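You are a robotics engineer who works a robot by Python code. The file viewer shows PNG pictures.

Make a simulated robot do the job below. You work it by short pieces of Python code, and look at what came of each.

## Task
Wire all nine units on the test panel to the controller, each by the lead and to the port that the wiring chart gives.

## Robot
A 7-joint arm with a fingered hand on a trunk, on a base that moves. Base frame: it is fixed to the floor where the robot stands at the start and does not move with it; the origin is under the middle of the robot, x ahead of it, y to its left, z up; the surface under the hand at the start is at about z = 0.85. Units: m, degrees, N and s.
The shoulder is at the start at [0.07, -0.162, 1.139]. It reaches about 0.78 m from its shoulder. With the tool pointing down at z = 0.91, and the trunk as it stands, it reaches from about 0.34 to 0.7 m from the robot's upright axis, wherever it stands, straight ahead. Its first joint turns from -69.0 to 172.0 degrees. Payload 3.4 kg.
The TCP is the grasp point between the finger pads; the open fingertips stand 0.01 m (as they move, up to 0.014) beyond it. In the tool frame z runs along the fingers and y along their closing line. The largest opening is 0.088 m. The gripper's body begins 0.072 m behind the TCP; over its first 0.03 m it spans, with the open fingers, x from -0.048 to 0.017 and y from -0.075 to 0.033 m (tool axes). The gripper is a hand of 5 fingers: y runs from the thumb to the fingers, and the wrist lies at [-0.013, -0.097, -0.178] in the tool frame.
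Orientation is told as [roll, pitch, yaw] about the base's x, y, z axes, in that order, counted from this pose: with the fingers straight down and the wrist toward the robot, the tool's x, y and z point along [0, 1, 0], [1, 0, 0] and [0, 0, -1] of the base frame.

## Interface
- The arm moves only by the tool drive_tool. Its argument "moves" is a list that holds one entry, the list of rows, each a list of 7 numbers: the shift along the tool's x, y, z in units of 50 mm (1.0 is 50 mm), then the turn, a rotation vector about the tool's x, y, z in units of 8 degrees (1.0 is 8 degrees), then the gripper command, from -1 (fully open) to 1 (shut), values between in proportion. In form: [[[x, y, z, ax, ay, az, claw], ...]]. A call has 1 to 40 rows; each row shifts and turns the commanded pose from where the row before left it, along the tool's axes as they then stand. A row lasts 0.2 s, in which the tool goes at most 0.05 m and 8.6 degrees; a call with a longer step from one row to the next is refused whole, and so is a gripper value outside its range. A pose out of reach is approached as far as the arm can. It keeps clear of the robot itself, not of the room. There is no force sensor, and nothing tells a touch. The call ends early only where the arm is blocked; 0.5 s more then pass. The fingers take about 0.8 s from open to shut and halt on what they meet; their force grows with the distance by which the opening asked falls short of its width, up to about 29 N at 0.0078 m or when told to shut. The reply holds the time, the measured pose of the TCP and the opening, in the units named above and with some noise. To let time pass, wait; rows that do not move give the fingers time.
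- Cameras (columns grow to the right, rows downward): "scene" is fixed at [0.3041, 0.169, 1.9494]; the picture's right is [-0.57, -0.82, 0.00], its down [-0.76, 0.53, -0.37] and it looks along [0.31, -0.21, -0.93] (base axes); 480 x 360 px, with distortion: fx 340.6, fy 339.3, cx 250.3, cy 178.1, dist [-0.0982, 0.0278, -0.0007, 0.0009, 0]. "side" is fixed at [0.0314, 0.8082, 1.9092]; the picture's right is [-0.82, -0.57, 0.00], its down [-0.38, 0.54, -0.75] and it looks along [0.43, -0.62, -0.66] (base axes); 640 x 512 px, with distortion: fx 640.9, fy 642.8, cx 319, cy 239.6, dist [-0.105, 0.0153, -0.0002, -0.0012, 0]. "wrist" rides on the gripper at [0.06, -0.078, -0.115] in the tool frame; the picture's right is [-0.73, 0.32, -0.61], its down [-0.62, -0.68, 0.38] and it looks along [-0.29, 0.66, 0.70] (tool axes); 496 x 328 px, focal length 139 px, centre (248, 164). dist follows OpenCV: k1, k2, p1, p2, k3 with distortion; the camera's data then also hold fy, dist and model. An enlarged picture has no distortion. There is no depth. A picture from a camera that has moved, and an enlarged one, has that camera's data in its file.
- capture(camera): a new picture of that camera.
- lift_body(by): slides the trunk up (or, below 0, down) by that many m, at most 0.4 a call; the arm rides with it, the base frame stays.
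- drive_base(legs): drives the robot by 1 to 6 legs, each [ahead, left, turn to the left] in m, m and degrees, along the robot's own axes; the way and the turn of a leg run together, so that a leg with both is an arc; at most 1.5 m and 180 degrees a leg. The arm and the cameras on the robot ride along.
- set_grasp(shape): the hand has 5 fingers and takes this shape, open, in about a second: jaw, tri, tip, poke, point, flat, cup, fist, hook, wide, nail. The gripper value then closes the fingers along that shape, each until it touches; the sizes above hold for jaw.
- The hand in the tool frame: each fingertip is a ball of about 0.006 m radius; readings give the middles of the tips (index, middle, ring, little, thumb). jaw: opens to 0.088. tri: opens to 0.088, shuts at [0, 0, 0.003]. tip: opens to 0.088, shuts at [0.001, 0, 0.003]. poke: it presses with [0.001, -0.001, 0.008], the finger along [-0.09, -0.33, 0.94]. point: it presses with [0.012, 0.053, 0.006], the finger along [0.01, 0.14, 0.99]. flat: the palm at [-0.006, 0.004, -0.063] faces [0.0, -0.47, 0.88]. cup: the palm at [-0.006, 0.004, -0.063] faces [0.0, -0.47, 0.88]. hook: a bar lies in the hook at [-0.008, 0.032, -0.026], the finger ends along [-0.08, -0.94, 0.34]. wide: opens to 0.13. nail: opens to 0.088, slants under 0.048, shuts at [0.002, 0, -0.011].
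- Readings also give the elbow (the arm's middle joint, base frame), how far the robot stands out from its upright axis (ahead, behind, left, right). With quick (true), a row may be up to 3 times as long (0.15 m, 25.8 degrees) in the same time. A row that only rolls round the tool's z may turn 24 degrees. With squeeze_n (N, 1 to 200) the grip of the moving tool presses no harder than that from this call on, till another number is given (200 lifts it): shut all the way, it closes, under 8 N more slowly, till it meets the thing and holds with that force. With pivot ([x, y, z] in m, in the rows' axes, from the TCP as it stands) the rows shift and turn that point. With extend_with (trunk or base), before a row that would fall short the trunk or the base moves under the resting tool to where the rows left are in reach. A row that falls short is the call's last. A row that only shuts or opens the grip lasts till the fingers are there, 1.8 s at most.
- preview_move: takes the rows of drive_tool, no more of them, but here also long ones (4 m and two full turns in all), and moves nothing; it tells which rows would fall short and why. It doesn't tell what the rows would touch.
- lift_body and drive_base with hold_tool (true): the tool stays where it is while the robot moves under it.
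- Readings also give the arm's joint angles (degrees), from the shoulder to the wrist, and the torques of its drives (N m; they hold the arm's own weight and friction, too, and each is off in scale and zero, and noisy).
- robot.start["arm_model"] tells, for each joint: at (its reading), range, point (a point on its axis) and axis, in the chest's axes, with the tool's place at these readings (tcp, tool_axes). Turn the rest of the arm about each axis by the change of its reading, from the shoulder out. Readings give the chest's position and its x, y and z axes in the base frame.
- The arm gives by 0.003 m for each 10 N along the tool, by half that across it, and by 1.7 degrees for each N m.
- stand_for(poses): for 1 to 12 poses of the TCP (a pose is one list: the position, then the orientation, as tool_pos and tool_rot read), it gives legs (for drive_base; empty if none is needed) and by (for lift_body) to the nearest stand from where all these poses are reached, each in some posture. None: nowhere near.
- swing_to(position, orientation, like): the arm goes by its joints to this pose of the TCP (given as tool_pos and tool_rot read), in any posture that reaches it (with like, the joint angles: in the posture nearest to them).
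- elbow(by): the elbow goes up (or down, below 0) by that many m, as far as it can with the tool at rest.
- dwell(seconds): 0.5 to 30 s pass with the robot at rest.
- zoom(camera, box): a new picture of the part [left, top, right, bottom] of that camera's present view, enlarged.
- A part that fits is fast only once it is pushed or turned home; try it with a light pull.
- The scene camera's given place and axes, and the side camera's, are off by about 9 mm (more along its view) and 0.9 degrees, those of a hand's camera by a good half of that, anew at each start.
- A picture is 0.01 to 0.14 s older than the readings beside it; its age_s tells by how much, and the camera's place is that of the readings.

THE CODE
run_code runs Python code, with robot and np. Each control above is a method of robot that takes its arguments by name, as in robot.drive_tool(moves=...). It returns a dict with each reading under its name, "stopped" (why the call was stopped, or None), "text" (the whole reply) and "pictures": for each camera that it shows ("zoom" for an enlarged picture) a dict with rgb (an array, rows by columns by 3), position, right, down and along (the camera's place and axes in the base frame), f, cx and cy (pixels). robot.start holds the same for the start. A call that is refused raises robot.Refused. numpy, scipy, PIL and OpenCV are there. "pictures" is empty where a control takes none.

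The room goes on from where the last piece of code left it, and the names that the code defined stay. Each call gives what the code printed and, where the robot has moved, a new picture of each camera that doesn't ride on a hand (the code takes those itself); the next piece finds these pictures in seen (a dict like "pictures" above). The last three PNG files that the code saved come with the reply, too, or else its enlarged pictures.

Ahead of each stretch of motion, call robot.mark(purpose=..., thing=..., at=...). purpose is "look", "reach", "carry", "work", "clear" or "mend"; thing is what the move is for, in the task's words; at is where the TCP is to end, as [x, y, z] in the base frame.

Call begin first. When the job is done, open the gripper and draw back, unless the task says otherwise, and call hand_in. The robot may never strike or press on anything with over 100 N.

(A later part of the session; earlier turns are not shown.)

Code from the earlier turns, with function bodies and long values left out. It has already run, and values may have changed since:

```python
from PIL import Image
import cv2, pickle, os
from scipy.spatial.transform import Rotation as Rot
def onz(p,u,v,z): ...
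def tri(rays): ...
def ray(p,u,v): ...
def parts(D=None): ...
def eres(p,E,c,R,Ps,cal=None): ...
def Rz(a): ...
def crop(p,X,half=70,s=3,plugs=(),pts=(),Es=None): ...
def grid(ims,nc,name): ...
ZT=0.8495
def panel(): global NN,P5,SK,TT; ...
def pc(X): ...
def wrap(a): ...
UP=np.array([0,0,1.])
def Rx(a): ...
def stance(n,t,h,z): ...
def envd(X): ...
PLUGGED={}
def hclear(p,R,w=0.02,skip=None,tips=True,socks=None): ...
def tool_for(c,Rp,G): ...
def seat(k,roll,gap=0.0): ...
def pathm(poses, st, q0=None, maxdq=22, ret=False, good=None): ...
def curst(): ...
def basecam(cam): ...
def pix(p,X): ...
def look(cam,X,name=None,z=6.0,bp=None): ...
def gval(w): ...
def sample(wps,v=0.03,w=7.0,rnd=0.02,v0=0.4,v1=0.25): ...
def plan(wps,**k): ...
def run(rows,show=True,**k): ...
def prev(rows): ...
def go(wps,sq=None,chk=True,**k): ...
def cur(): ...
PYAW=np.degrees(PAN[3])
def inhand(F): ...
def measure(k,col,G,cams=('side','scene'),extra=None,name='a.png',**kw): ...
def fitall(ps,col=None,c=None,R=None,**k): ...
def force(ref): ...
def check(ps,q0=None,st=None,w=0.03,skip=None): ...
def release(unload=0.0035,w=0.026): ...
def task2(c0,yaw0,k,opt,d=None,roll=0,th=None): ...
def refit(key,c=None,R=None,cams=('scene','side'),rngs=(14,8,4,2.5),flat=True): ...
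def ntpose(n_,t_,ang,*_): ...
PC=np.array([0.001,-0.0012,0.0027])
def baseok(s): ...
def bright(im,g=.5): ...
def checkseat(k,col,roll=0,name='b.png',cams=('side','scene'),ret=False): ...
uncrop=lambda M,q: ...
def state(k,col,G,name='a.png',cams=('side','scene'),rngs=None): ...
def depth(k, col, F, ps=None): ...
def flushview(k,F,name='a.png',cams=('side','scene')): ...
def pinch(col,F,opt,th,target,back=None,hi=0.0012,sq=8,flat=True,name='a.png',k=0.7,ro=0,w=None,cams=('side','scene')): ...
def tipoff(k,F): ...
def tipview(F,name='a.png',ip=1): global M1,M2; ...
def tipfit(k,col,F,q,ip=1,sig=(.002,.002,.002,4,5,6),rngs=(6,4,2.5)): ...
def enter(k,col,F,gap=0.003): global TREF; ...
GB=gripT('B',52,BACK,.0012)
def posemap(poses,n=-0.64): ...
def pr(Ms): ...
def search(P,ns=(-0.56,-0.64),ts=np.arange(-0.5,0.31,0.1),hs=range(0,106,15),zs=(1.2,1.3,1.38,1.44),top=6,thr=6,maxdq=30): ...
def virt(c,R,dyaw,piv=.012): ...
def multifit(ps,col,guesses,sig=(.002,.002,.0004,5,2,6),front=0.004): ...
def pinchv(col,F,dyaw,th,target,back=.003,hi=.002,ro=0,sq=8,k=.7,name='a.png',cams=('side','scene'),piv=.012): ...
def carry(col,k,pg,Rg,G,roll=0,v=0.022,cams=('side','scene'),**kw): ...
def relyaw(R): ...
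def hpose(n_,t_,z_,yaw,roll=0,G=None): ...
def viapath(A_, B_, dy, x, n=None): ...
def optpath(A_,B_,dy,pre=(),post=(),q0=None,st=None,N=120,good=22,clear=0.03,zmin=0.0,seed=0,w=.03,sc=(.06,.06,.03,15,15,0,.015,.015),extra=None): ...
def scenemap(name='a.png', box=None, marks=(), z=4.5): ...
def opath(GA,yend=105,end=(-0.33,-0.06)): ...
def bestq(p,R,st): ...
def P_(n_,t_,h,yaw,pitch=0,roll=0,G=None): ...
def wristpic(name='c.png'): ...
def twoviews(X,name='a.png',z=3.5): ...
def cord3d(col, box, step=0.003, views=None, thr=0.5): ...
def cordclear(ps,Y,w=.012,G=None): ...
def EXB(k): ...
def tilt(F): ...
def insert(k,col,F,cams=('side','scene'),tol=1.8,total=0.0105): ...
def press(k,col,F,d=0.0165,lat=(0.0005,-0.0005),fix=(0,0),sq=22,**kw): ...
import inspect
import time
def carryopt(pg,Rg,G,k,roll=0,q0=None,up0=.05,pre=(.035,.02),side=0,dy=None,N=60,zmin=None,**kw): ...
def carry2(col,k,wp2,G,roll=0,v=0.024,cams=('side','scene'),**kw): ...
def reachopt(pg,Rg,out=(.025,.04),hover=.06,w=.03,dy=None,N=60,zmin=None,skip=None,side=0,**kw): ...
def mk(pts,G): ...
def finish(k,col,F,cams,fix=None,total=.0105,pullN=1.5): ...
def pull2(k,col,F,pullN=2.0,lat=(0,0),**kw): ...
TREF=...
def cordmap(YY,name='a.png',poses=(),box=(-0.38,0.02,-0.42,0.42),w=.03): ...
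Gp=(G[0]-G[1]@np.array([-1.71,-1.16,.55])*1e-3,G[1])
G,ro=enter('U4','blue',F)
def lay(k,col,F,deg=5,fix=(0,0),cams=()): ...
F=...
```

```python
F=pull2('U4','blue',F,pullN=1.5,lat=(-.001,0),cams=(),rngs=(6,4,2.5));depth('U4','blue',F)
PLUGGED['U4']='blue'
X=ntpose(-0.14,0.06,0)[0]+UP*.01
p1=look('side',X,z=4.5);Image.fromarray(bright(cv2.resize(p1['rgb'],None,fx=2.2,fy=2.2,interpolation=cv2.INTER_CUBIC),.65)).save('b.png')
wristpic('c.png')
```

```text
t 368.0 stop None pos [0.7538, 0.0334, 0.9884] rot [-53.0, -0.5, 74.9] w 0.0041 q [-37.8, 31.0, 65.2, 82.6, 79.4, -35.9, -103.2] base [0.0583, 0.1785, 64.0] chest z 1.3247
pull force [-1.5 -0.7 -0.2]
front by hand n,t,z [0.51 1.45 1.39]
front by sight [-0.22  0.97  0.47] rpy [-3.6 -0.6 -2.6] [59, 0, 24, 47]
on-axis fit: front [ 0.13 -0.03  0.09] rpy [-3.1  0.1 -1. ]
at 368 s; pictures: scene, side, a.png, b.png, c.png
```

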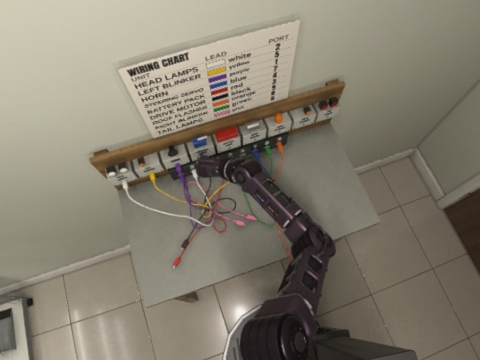

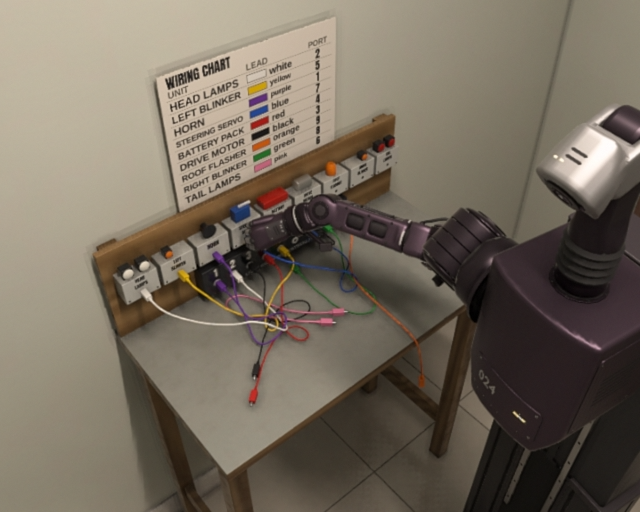

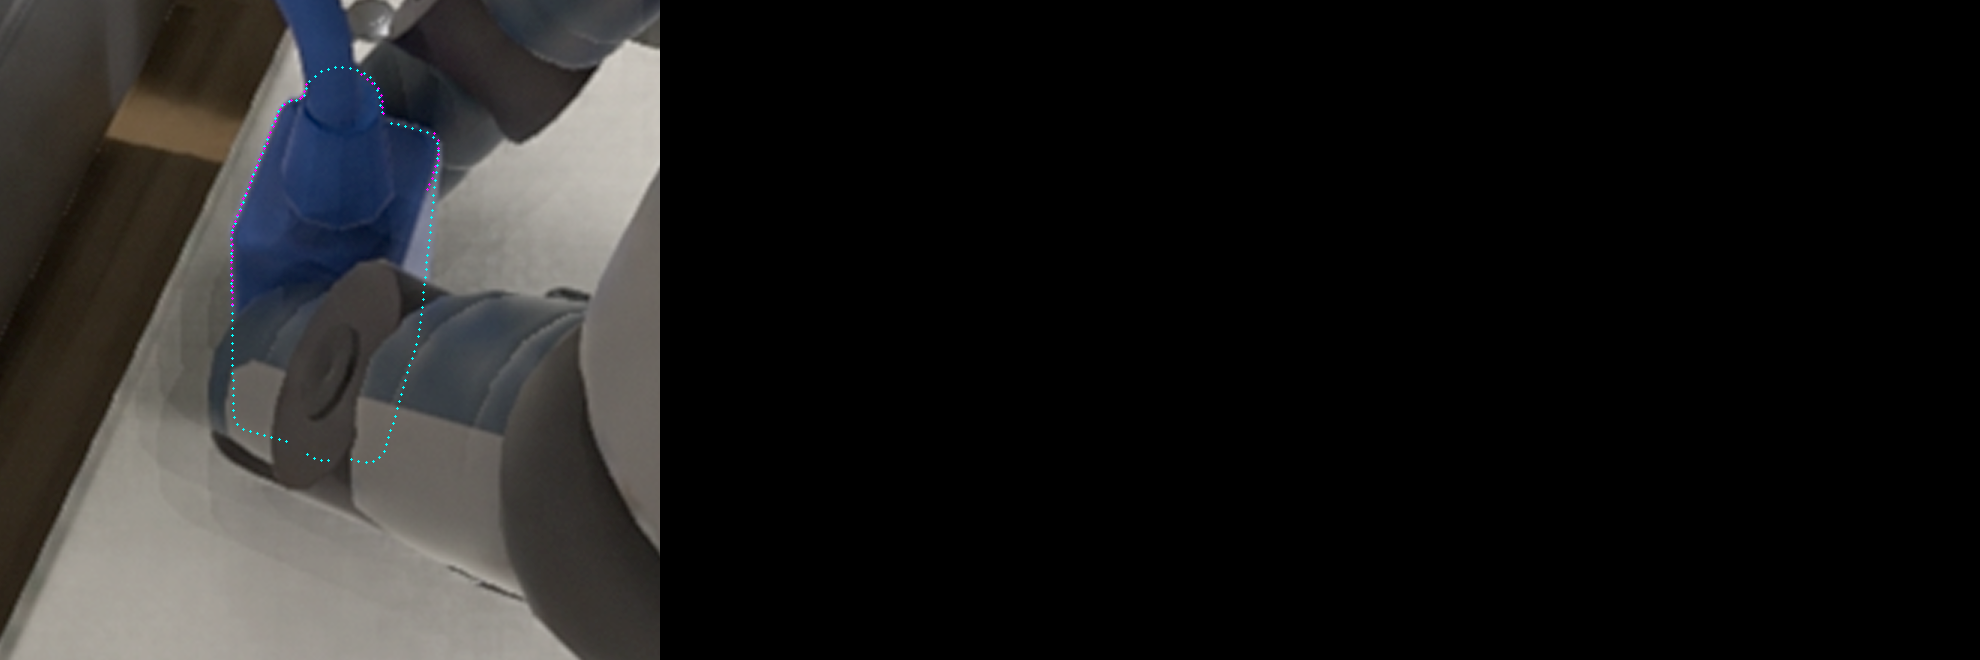

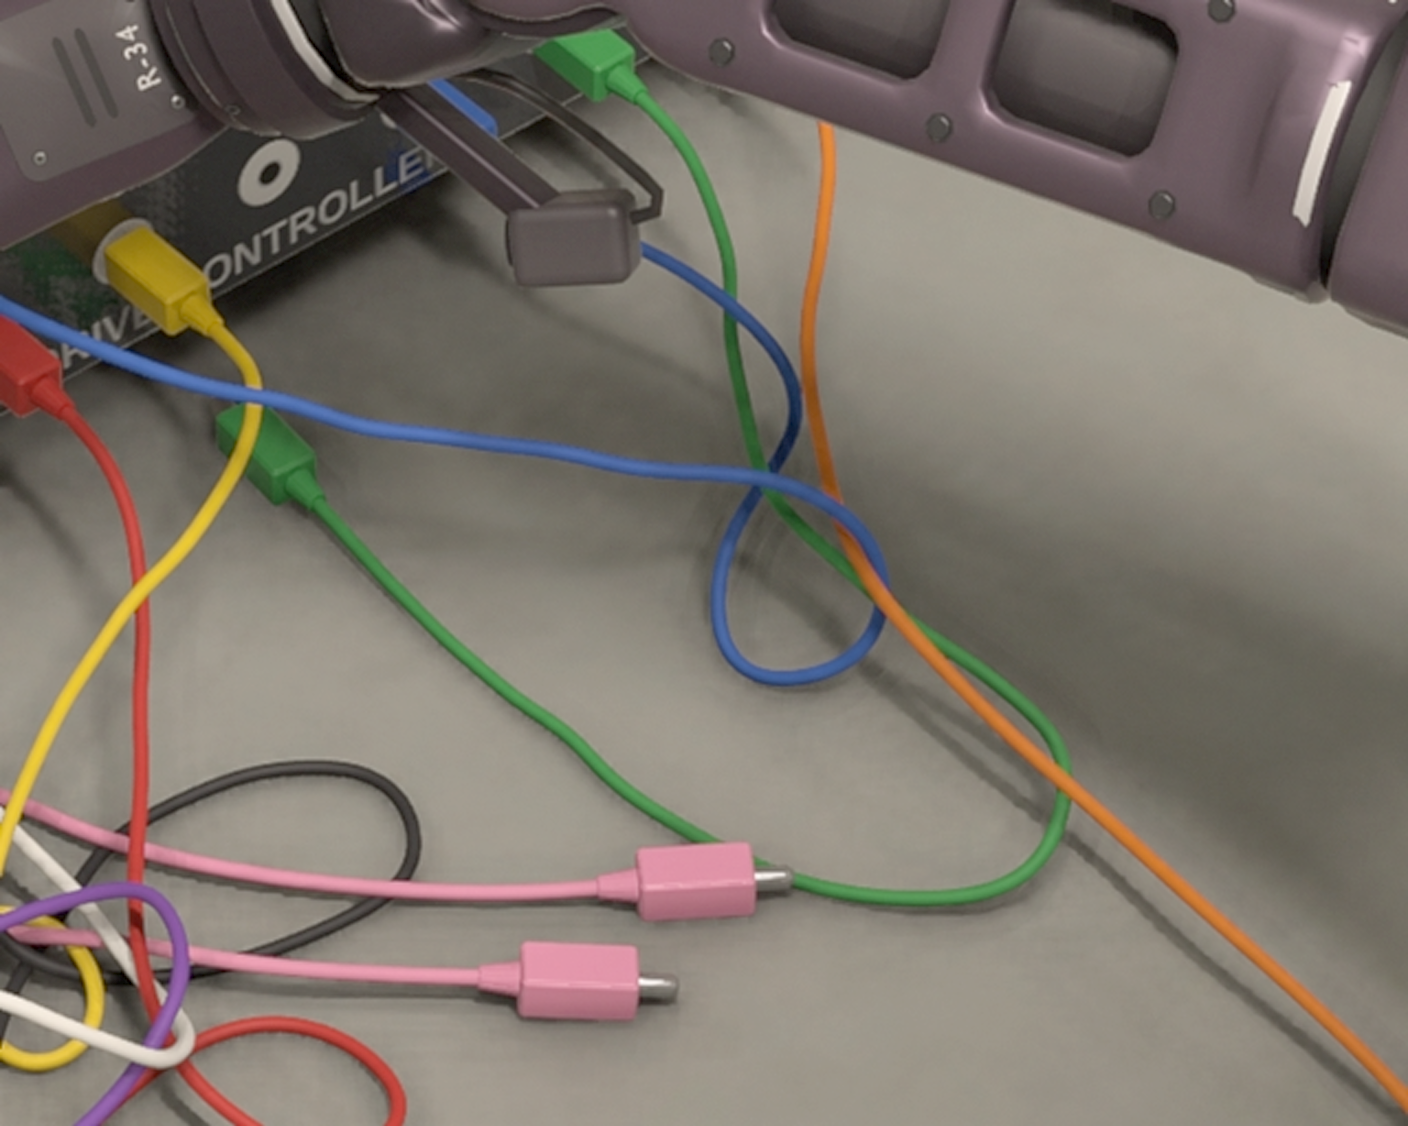

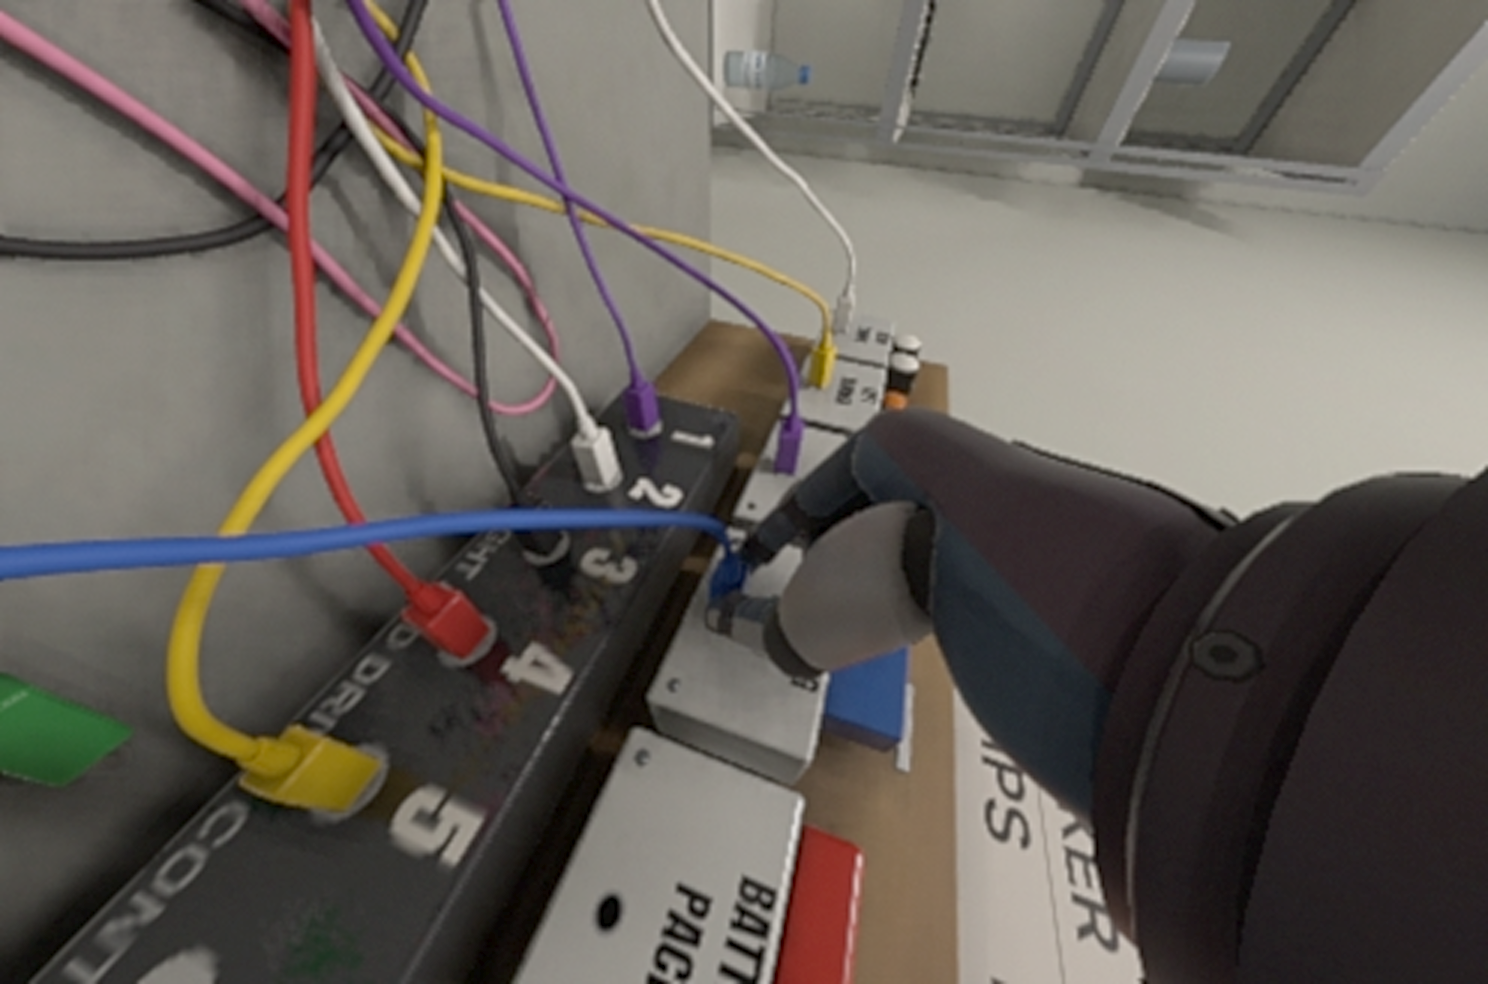

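```python
ims=refit(('green','f'),*ntpose(-0.072,0.012,-3),cams=('side',),rngs=(24,14,8,4,2.5))
bs,bc=basecam('side'),basecam('scene')
Xo=ntpose(-0.39,0.11,0)[0];Xo[2]=0.78
a=look('side',Xo);b=look('scene',Xo)
grid([bright(a['rgb'],.6),bright(cv2.resize(b['rgb'],(640,512)),.6),cv2.resize(ims[0],(512,512))],3,'a.png')
for key,g in ((('red',1),(-0.270,-0.275,119)),(('black',1),(-0.220,-0.233,131))):ims+=refit(key,*ntpose(*g),rngs=(20,12,8,4,2.5))
grid(ims[1:],4,'b.png')
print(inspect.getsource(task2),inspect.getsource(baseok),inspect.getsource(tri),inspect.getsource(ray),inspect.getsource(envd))
```

```text
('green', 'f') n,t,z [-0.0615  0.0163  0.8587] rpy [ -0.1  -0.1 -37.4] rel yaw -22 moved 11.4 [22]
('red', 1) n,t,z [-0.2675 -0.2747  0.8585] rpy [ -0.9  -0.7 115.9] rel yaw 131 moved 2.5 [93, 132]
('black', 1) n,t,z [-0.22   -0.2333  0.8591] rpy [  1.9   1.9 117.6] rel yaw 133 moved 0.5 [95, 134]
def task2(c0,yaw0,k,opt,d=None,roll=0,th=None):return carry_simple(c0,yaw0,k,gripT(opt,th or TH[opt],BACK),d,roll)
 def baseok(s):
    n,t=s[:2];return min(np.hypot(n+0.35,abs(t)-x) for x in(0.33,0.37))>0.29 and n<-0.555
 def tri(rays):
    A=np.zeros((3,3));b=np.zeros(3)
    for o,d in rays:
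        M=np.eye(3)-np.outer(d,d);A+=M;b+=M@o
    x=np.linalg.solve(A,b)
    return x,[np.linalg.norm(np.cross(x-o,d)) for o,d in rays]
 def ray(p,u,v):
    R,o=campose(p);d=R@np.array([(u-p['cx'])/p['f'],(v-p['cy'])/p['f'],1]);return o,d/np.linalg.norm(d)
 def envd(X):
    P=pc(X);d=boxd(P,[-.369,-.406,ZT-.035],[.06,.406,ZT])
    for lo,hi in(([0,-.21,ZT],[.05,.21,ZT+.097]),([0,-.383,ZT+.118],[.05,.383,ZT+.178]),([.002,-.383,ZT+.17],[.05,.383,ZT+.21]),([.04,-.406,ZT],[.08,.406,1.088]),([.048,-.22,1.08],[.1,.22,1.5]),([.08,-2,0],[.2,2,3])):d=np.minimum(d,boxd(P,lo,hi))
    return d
at 368 s; pictures: a.png, b.png
```

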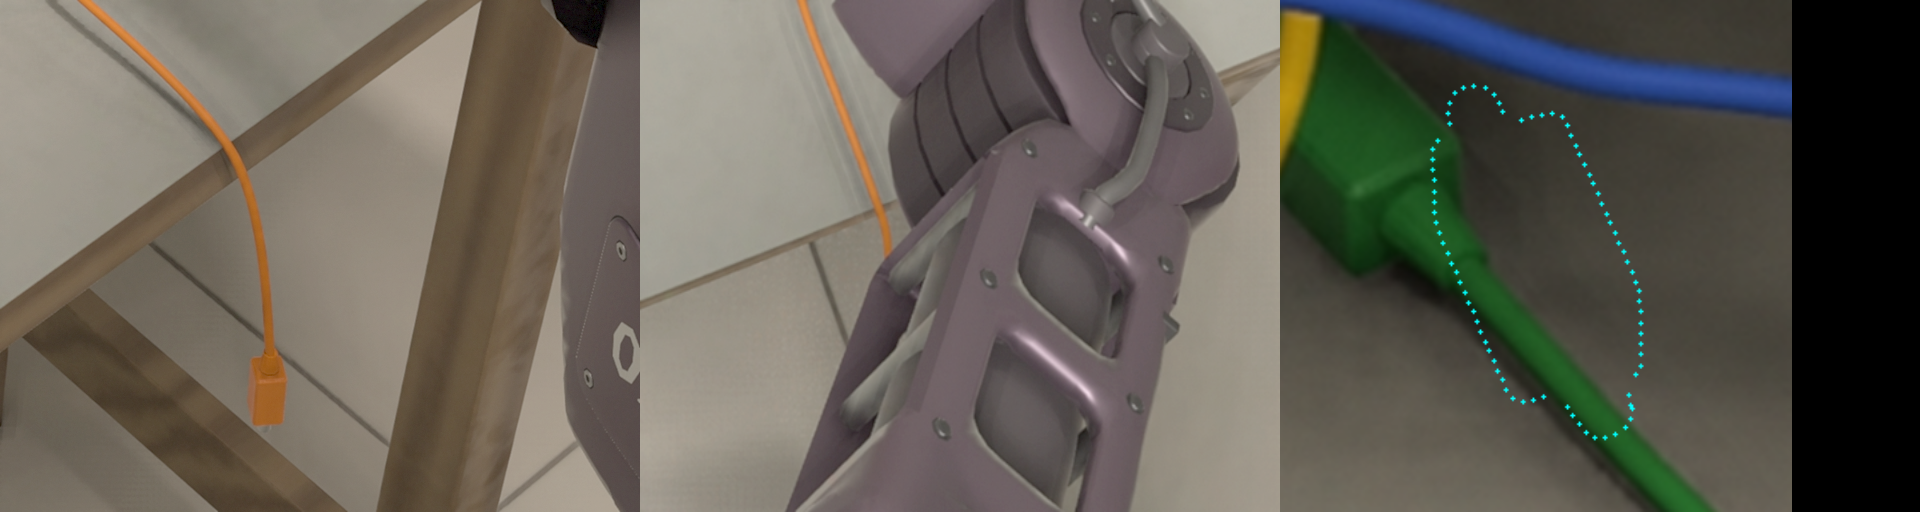

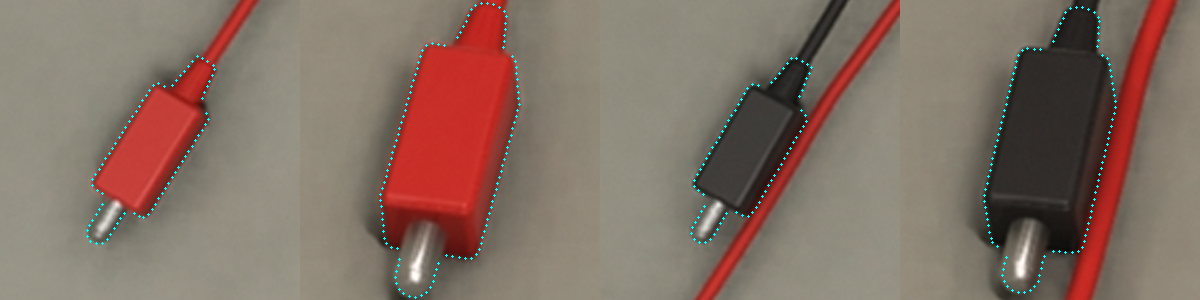

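```python
X=ntpose(-0.14,0.06,0)[0]+UP*.01;p1=look('side',X,z=4.5)
def at_(p,u,v,h,s=2.2):return pc(onz(p,u/s,v/s,ZT+h))
q=at_(p1,265,452,.006);print(q)
ims=refit(('green','f'),*ntpose(q[0],q[1],5),cams=('side',),rngs=(14,8,4,2.5))
GP=np.array([at_(p1,u,v,.002) for u,v in [(320,505),(400,590),(500,685),(570,735),(620,790),(720,840),(800,882),(900,898),(1000,885),(1055,830),(1065,770),(1030,715),(920,625)]]);print(GP.round(3))
grid(ims,1,'b.png')
# blue and yellow from the side and hand cameras
bp=basecam('wrist');Xw=ntpose(-0.08,0.0,0)[0]+UP*.05;VV=[look('side',Xw,z=4.5),look('wrist',Xw,z=1.6,bp=bp)]
YY={col:cord3d(col,(-0.2,-0.03,-0.1,0.1,0.853,0.99),views=VV,step=.002) for col in ('blue','yellow','red')}
cordmap(YY,'a.png',box=(-0.22,0.0,-0.15,0.2))
```

```text
[-0.0371  0.0115  0.8588]
('green', 'f') n,t,z [-0.0365  0.0122  0.8586] rpy [ -0.3   0.2 -20. ] rel yaw -5 moved 0.9 [84]
[[-0.057  0.013  0.855]
 [-0.091  0.009  0.855]
 [-0.13   0.007  0.855]
 [-0.153  0.009  0.855]
 [-0.173  0.006  0.855]
 [-0.199  0.013  0.855]
 [-0.22   0.019  0.855]
 [-0.238  0.032  0.855]
 [-0.25   0.052  0.855]
 [-0.246  0.073  0.855]
 [-0.234  0.088  0.855]
 [-0.216  0.094  0.855]
 [-0.178  0.094  0.855]]
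at 368 s; pictures: b.png, a.png
```

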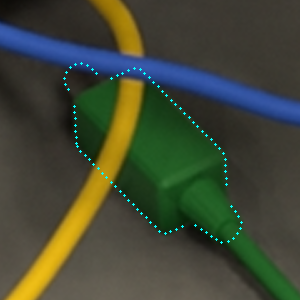

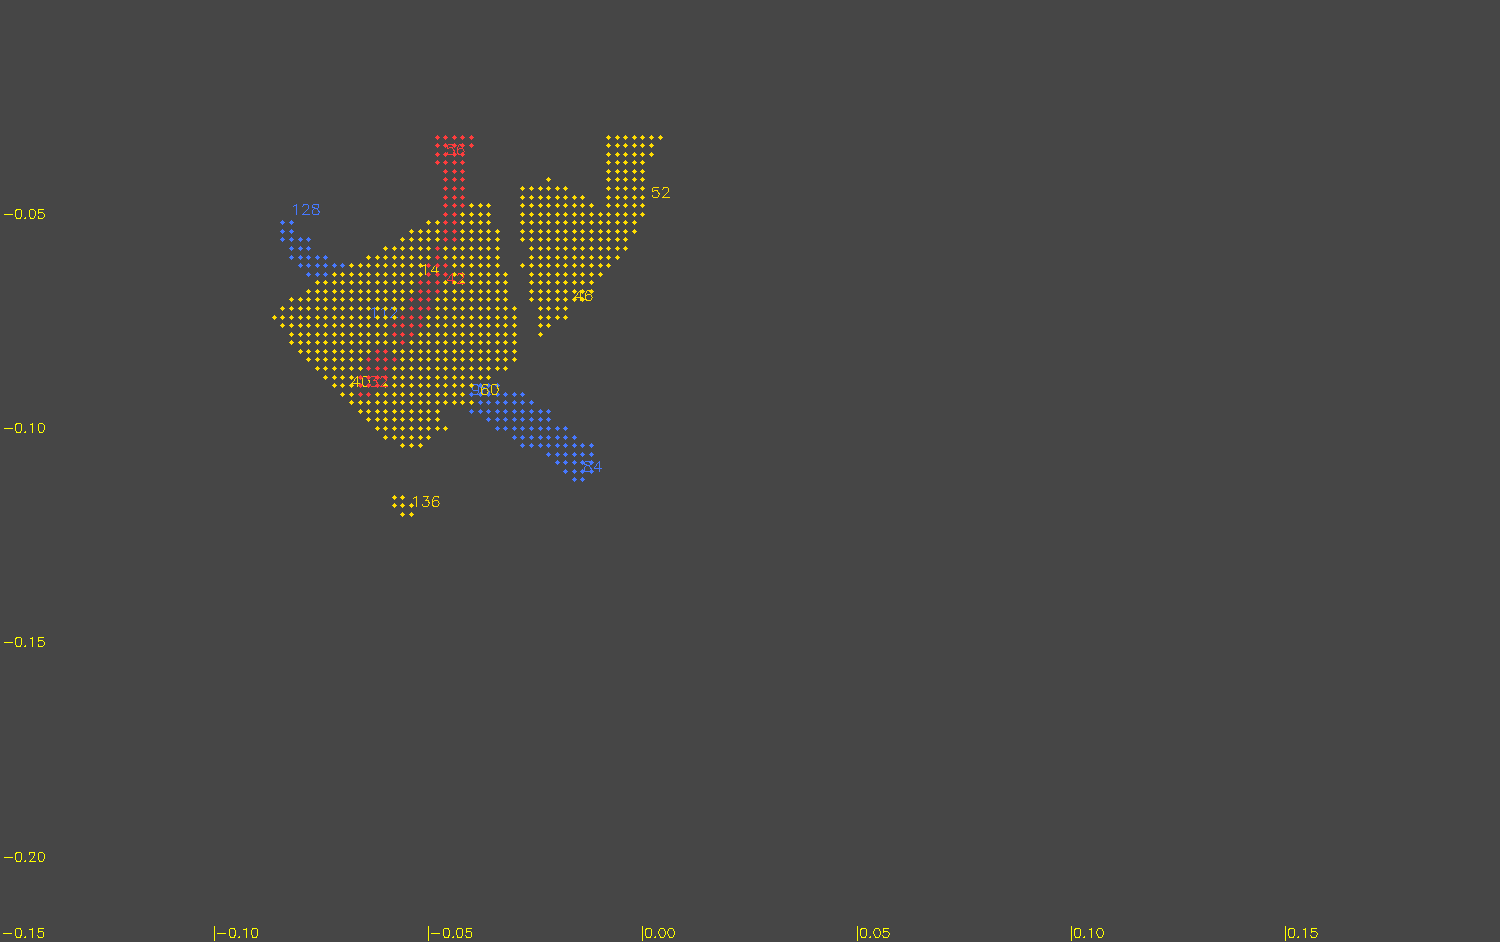

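```python
def PP(n_,t_,z_,yaw,pitch=0,roll=0,G=None):
    X=P5+n_*NN+t_*TT;X[2]=z_;return tool_for(X,Rz(PYAW+yaw)@Rot.from_euler('y',pitch,degrees=True).as_matrix()@Rx(roll),GB if G is None else G)
def seq(pts,G=None,v=.05,w=14):
    wp=[PP(*a,G=G) for a in pts];return [wp[0]]+[(a,b) for a,b,g in sample([(*wp[0],0)]+wp[1:],v=v,w=w,v0=1,v1=1,rnd=.01)]
def lin(a,b,n):
    a=np.r_[a,[0]*(6-len(a))];b=np.r_[b,[0]*(6-len(b))];return [tuple(a+(b-a)*s) for s in np.linspace(0,1,n+1)[1:]]
ZP=ZT+.006;zU=pc(SK['U1'])[2];zP=pc(SK['P1'])[2]
def tou(k,ro=0):t_=pc(SK[k])[1];z_=pc(SK[k])[2];return (-0.07,t_,z_+.015,0,0,ro),(-0.013,t_,z_,0,0,ro)
def ptask(n_,t_,yw,k,ro=0,mid=None):
    a=(n_,t_,ZP+.05,yw);b,e=tou(k,ro);N=max(2,int(abs(yw)/30))
    return seq([(n_,t_,ZP,yw),a]+(lin(a,b,N) if mid is None else lin(a,mid,N)+lin(mid,b,N))+[e])
def otask(psi):
    a=(-0.39,0.095,0.775,psi,90);b=(-0.385,0.10,0.87,psi,60);c_=(-0.34,0.13,0.94,psi*.9,5);d,e=tou('U7')
    return seq([a,b,c_]+lin(c_,d,5)+[e])
TK={'or120':otask(-120),'or150':otask(-150),'or180':otask(-180),'or+150':otask(150),
 'green':ptask(-0.19,0.04,15,'U8'),'pinkP6':ptask(-0.213,-0.04,-119,'P6',-10),'red':ptask(-0.2675,-0.275,125,'U5'),'black':ptask(-0.22,-0.233,120,'U6'),'pinkU9':ptask(-0.207,0,-110,'U9')}
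t0=time.time();RES={}
for k_,P in TK.items():
    RES[k_]=search(P,ns=(-0.56,-0.64,-0.73),ts=np.arange(-0.4,0.51,0.1),hs=range(0,121,15),zs=(1.2,1.3,1.38,1.44),top=0)
    print(k_,len(P),len(RES[k_]),[tuple(float(a) for a in r) for r in RES[k_][:7]],round(time.time()-t0))
```

```text
or120 16 4 [(15.0, -0.73, 0.5, 120.0, 1.3), (12.0, -0.73, 0.5, 120.0, 1.38), (7.0, -0.64, 0.5, 120.0, 1.3), (6.0, -0.73, 0.5, 120.0, 1.2)] 2
or150 18 1 [(6.0, -0.64, 0.5, 120.0, 1.3)] 5
or180 20 1 [(9.0, -0.64, 0.4, 120.0, 1.3)] 8
or+150 18 9 [(11.0, -0.64, 0.4, 105.0, 1.3), (11.0, -0.64, 0.2, 75.0, 1.3), (10.0, -0.73, 0.3, 90.0, 1.3), (10.0, -0.73, 0.2, 75.0, 1.3), (8.0, -0.64, 0.1, 60.0, 1.3), (7.0, -0.64, 0.3, 75.0, 1.3), (7.0, -0.64, 0.2, 60.0, 1.38)] 11
green 9 296 [(53.0, -0.56, -0.0, 0.0, 1.44), (53.0, -0.64, 0.1, 30.0, 1.44), (51.0, -0.73, 0.2, 30.0, 1.38), (50.0, -0.64, 0.2, 30.0, 1.44), (50.0, -0.64, 0.1, 15.0, 1.44), (50.0, -0.73, 0.3, 45.0, 1.38), (49.0, -0.56, -0.0, 15.0, 1.44)] 21
pinkP6 12 35 [(23.0, -0.73, -0.0, 90.0, 1.3), (21.0, -0.73, 0.1, 90.0, 1.3), (21.0, -0.73, -0.0, 105.0, 1.3), (20.0, -0.73, 0.1, 105.0, 1.3), (19.0, -0.73, -0.1, 75.0, 1.3), (18.0, -0.73, -0.0, 75.0, 1.38), (17.0, -0.73, 0.1, 75.0, 1.3)] 26
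red 12 42 [(20.0, -0.56, -0.1, 45.0, 1.38), (19.0, -0.56, -0.0, 60.0, 1.38), (15.0, -0.56, -0.1, 60.0, 1.44), (14.0, -0.56, -0.1, 45.0, 1.3), (14.0, -0.56, -0.1, 30.0, 1.3), (14.0, -0.64, -0.1, 75.0, 1.2), (14.0, -0.64, -0.1, 60.0, 1.3)] 28
black 12 22 [(16.0, -0.56, -0.0, 60.0, 1.3), (16.0, -0.56, -0.1, 30.0, 1.3), (15.0, -0.56, -0.0, 60.0, 1.38), (15.0, -0.56, -0.1, 45.0, 1.38), (15.0, -0.56, -0.1, 45.0, 1.2), (13.0, -0.56, -0.0, 45.0, 1.3), (13.0, -0.56, -0.1, 60.0, 1.2)] 29
pinkU9 11 2 [(15.0, -0.73, 0.2, 90.0, 1.3), (9.0, -0.73, 0.2, 75.0, 1.3)] 31
at 368 s; pictures: none, as the robot has not moved
```

```python
st=curst()
for k in ('U5','U6','U7','U8','U9'):print(k,[(ro,bestq(*tool_for(*seat(k,ro),GB),st)[0]) for ro in (-20,-10,0,10,20)])
for psi in range(-180,180,30):
    row=[]
    for pit in (105,90,75):
        p_,R_=PP(-0.392,0.095,0.775,psi,pit);cl=hclear(p_,R_,.035)[0]
        n_=0;best=(-99,)
        for n0 in (-0.64,-0.73,-0.82):
            for t_ in np.arange(-0.4,0.51,0.1):
                for h in range(0,121,15):
                    for z in (1.1,1.2,1.3,1.4):
                        m=bestq(p_,R_,stance(n0,t_,h,z))[0] if cl>0 and pit==90 else -99
                        n_+=m>15;best=max(best,(m,n0,round(float(t_),1),h,z))
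        row.append((pit,round(float(cl),3),bestq(p_,R_,st)[0],n_,best if pit==90 else None))
    print(psi,row)
```

```text
U5 [(-20, 37), (-10, 28), (0, 29), (10, 29), (20, 28)]
U6 [(-20, 24), (-10, 24), (0, 22), (10, 20), (20, 15)]
U7 [(-20, 19), (-10, 16), (0, -99), (10, -99), (20, -99)]
U8 [(-20, -99), (-10, -99), (0, -99), (10, -99), (20, -99)]
U9 [(-20, -99), (-10, -99), (0, -99), (10, -99), (20, -99)]
-180 [(105, 0.038, -99, 0, None), (90, 0.033, 8, 230, (49, -0.82, -0.4, 15, 1.3)), (75, 0.025, 18, 0, None)]
-150 [(105, 0.027, -99, 0, None), (90, 0.018, -99, 169, (56, -0.82, -0.3, 0, 1.3)), (75, 0.009, 5, 0, None)]
-120 [(105, 0.01, 10, 0, None), (90, 0.003, 8, 206, (63, -0.82, -0.2, 0, 1.3)), (75, -0.003, 8, 0, None)]
-90 [(105, -0.017, 12, 0, None), (90, -0.017, 9, 0, (-99, -0.64, 0.5, 120, 1.4)), (75, -0.017, 12, 0, None)]
-60 [(105, -0.03, -99, 0, None), (90, -0.04, 14, 0, (-99, -0.64, 0.5, 120, 1.4)), (75, -0.031, 14, 0, None)]
-30 [(105, -0.047, -99, 0, None), (90, -0.046, 1, 0, (-99, -0.64, 0.5, 120, 1.4)), (75, -0.032, 17, 0, None)]
0 [(105, -0.047, -99, 0, None), (90, -0.046, -99, 0, (-99, -0.64, 0.5, 120, 1.4)), (75, -0.032, 19, 0, None)]
30 [(105, -0.047, -99, 0, None), (90, -0.046, 8, 0, (-99, -0.64, 0.5, 120, 1.4)), (75, -0.032, 25, 0, None)]
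60 [(105, -0.047, 7, 0, None), (90, -0.038, 26, 0, (-99, -0.64, 0.5, 120, 1.4)), (75, -0.028, 37, 0, None)]
90 [(105, -0.047, 27, 0, None), (90, -0.033, 39, 0, (-99, -0.64, 0.5, 120, 1.4)), (75, -0.018, 49, 0, None)]
120 [(105, -0.025, 26, 0, None), (90, -0.012, 36, 0, (-99, -0.64, 0.5, 120, 1.4)), (75, -0.007, 46, 0, None)]
150 [(105, 0.027, 16, 0, None), (90, 0.022, 24, 302, (50, -0.82, 0.1, 120, 1.3)), (75, 0.013, 32, 0, None)]
at 368 s; pictures: none, as the robot has not moved
```

```python
a=look('side',Xo);o,d=ray(a,268,392)
for n_ in (-0.385,-0.395,-0.405):
    s_=(n_-pc(o)[0])/(d@NN);print(pc(o+d*s_).round(3))
Xo=o+d*(-0.395-pc(o)[0])/(d@NN)
best=None
for psi in (125,140,155):
    R0=Rz(PYAW+psi)@Rot.from_euler('y',88,degrees=True).as_matrix();F_=fitall([a],'orange',Xo,R0,sig=(.002,.002,.002,15,6,6),rngs=(8,5,3,2.5),quiet=True)
    up=F_['R'][:,2];print(psi,pc(F_['c']).round(4),'up heading',round(wrap(np.degrees(np.arctan2(up[1],up[0]))-PYAW)),'axis',(F_['R'][:,0]@np.c_[NN,TT,UP]).round(2),np.abs(eres(a,F_['Es'][0][1],F_['c'],F_['R'],parts())).mean().round(2))
grid([bright(crop(a,F_['c'],60,6,[(F_['c'],F_['R'])]),.6),bright(crop(a,F_['c'],60,6),.6)],2,'a.png')
def otask2(psi,mid):
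    q=pc(Xo);a=(q[0],q[1],q[2],psi,90);b=(q[0],q[1],0.865,psi-mid[4]*.3,65);c_=(-0.345,q[1]+mid[5],0.93,psi-mid[4],15);m=(mid[0],mid[1],mid[2],psi*.45,mid[3]);d,e=tou('U7',mid[6])
    return seq([a,b,c_]+lin(c_,m,2)+lin(m,d,2)+[e])
rng=np.random.default_rng(0);out=[];t0=time.time()
for i in range(900):
    s_=(rng.uniform(-.8,-.64),rng.uniform(.0,.35),rng.uniform(55,105),rng.uniform(1.2,1.4));mid=(rng.uniform(-.27,-.14),rng.uniform(.0,.2),rng.uniform(.93,1.05),rng.uniform(-15,25),rng.uniform(0,50),rng.uniform(-.05,.05),rng.choice([0,-10]))
    st=stance(*s_)
    if min(bestq(*PP(*pc(Xo),148,90),st)[0],bestq(*PP(*tou('U7',mid[6])[1]),st)[0])<12:continue
    out.append((pathm(otask2(148,mid),st,maxdq=30),np.round(s_,2).tolist(),np.round(mid,2).tolist()))
out.sort(key=lambda a:-a[0]);print(time.time()-t0)
for m,s_,mid in out[:12]:print(round(m),s_,mid,{k_:round(pathm(TK[k_],stance(*s_),maxdq=30)) for k_ in ('green','pinkP6','pinkU9','red','black')})
```

```text
[-0.385  0.101  0.698]
[-0.395  0.087  0.72 ]
[-0.405  0.073  0.743]
125 [-0.3942  0.0867  0.7205] up heading 138 axis [-0.1  -0.05 -0.99] 0.49
140 [-0.3942  0.0867  0.7205] up heading 138 axis [-0.1  -0.05 -0.99] 0.49
155 [-0.3942  0.0867  0.7205] up heading 138 axis [-0.1  -0.05 -0.99] 0.5
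19.313766956329346
16 [-0.76, 0.13, 75.87, 1.31] [-0.26, 0.08, 0.93, 14.78, 42.59, -0.04, -10.0] {'green': 23, 'pinkP6': -99, 'pinkU9': -99, 'red': -99, 'black': -99}
16 [-0.7, 0.15, 77.09, 1.3] [-0.18, 0.05, 0.97, 7.97, 31.97, -0.03, 0.0] {'green': 21, 'pinkP6': 11, 'pinkU9': 2, 'red': -99, 'black': -99}
15 [-0.71, 0.12, 76.4, 1.28] [-0.21, 0.15, 0.99, 19.78, 33.71, 0.0, 0.0] {'green': 19, 'pinkP6': 6, 'pinkU9': 6, 'red': -99, 'black': -99}
15 [-0.65, 0.24, 91.43, 1.28] [-0.2, 0.05, 1.04, 20.16, 20.34, 0.05, -10.0] {'green': -99, 'pinkP6': 4, 'pinkU9': -99, 'red': -99, 'black': -99}
14 [-0.69, 0.13, 80.17, 1.28] [-0.18, 0.05, 1.02, 4.63, 37.88, 0.03, 0.0] {'green': 8, 'pinkP6': 3, 'pinkU9': 2, 'red': -99, 'black': -99}
14 [-0.78, 0.12, 62.98, 1.36] [-0.26, 0.01, 1.04, -11.67, 33.78, 0.01, 0.0] {'green': 19, 'pinkP6': -99, 'pinkU9': -99, 'red': -99, 'black': -99}
14 [-0.66, 0.28, 92.67, 1.23] [-0.19, 0.15, 1.02, 18.11, 26.05, -0.02, -10.0] {'green': 7, 'pinkP6': -99, 'pinkU9': -99, 'red': -99, 'black': -99}
13 [-0.65, 0.29, 97.11, 1.23] [-0.14, 0.11, 1.01, -3.34, 31.41, -0.03, -10.0] {'green': 4, 'pinkP6': -99, 'pinkU9': -99, 'red': -99, 'black': -99}
13 [-0.68, 0.27, 98.88, 1.25] [-0.2, 0.15, 0.96, 21.6, 14.79, -0.04, -10.0] {'green': 1, 'pinkP6': -99, 'pinkU9': 0, 'red': -99, 'black': -99}
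13 [-0.67, 0.2, 82.27, 1.31] [-0.25, 0.17, 1.01, 2.86, 17.73, -0.04, -10.0] {'green': 10, 'pinkP6': 3, 'pinkU9': -99, 'red': -99, 'black': -99}
13 [-0.75, 0.11, 77.88, 1.26] [-0.25, 0.04, 0.98, -1.55, 47.06, 0.01, -10.0] {'green': 17, 'pinkP6': 18, 'pinkU9': -99, 'red': -99, 'black': -99}
13 [-0.67, 0.23, 78.2, 1.3] [-0.26, 0.15, 0.97, 18.33, 20.64, 0.02, -10.0] {'green': 23, 'pinkP6': -99, 'pinkU9': -99, 'red': -99, 'black': -99}
at 368 s; pictures: a.png
```

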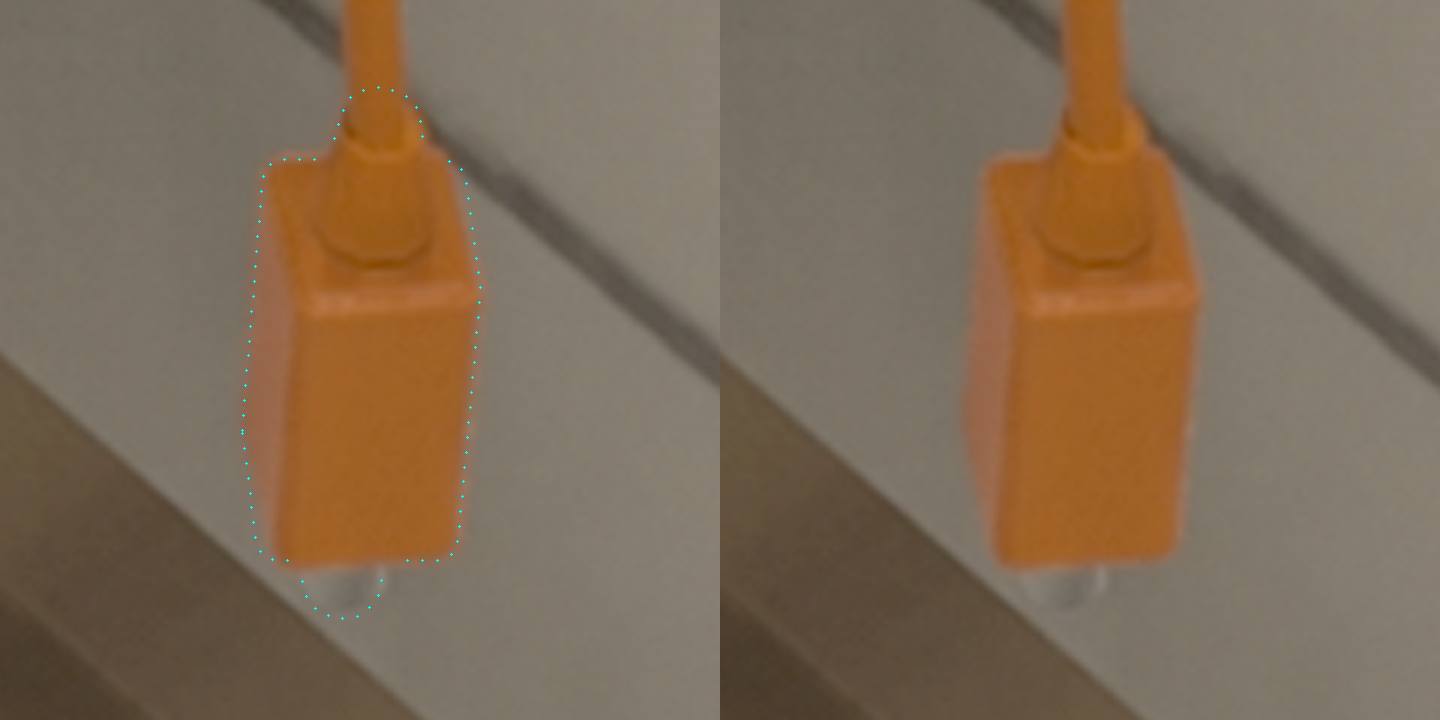

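```python
S=np.arange(-0.385,-0.43,-.005);XX=[o+d*(n_-pc(o)[0])/(d@NN) for n_ in S]
for X in XX:print(pc(X).round(3),np.round(pix(bc,X)[0],1),[(psi,round(float(hclear(*PP(*pc(X),psi,90),.035)[0]),3)) for psi in (138,150,165,180,-132)])
# where the cord crosses the table's edge
print(pc(onz(a,228,145,ZT+.003)).round(3))
```

```text
[-0.385  0.101  0.698] [293.7 264.6] [(138, -0.03), (150, -0.018), (165, 0.007), (180, 0.03), (-132, 0.051)]
[-0.39   0.094  0.709] [292.8 266.1] [(138, -0.019), (150, -0.012), (165, 0.012), (180, 0.035), (-132, 0.043)]
[-0.395  0.087  0.72 ] [291.8 267.7] [(138, -0.008), (150, -0.002), (165, 0.019), (180, 0.041), (-132, 0.036)]
[-0.4    0.08   0.732] [290.9 269.3] [(138, 0.004), (150, 0.01), (165, 0.028), (180, 0.049), (-132, 0.032)]
[-0.405  0.073  0.743] [289.9 271. ] [(138, 0.015), (150, 0.022), (165, 0.039), (180, 0.059), (-132, 0.031)]
[-0.41   0.066  0.755] [288.9 272.6] [(138, 0.025), (150, 0.034), (165, 0.05), (180, 0.059), (-132, 0.033)]
[-0.415  0.058  0.766] [287.9 274.4] [(138, 0.035), (150, 0.045), (165, 0.051), (180, 0.057), (-132, 0.032)]
[-0.42   0.051  0.777] [286.9 276.1] [(138, 0.037), (150, 0.043), (165, 0.05), (180, 0.057), (-132, 0.033)]
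[-0.425  0.044  0.789] [285.8 277.9] [(138, 0.038), (150, 0.044), (165, 0.051), (180, 0.056), (-132, 0.037)]
[-0.372  0.071  0.856]
at 368 s; pictures: none, as the robot has not moved
```

```python
p,R=cur();wp=[(p-NN*.02+UP*.035,R,gval(.024)),(*PP(-0.10,-0.05,1.05,0),gval(.034))]
ps,rows=plan(wp,v=.025);check(ps,skip='U4');print(prev(rows))
release(0.001,0.024);go(wp,v=.025)
Fc=checkseat('U4','blue',-3,name='b.png')
Xo=XX[3];a=look('side',Xo);b=look('scene',Xo)
grid([bright(a['rgb'],.6),bright(cv2.resize(b['rgb'],(640,480)),.6)],2,'a.png')
scenemap('c.png',(-0.40,0.05,-0.42,0.42))
```

```text
rows 7 clear 0.0171 sphere 5 row 0 margin 22 [-44.  16.  79. 110.  72. -51. -90.]
every row is in reach
t 371.5 stop None pos [0.6583, 0.0196, 1.0525] rot [-52.4, -0.1, 74.8] w 0.0338 q [-51.7, 17.1, 74.5, 110.9, 73.9, -41.7, -86.5] base [0.0581, 0.1786, 64.0] chest z 1.3241
err n,t,z mm [-2.66 -1.44 -0.82] rot [ 0.01 -0.38 -0.09]
U4 blue front [-0.24 -0.2   0.21] rpy [-2.5 -0.2  0.3] [97, 71]
at 372 s; pictures: scene, side, b.png, a.png, c.png
```

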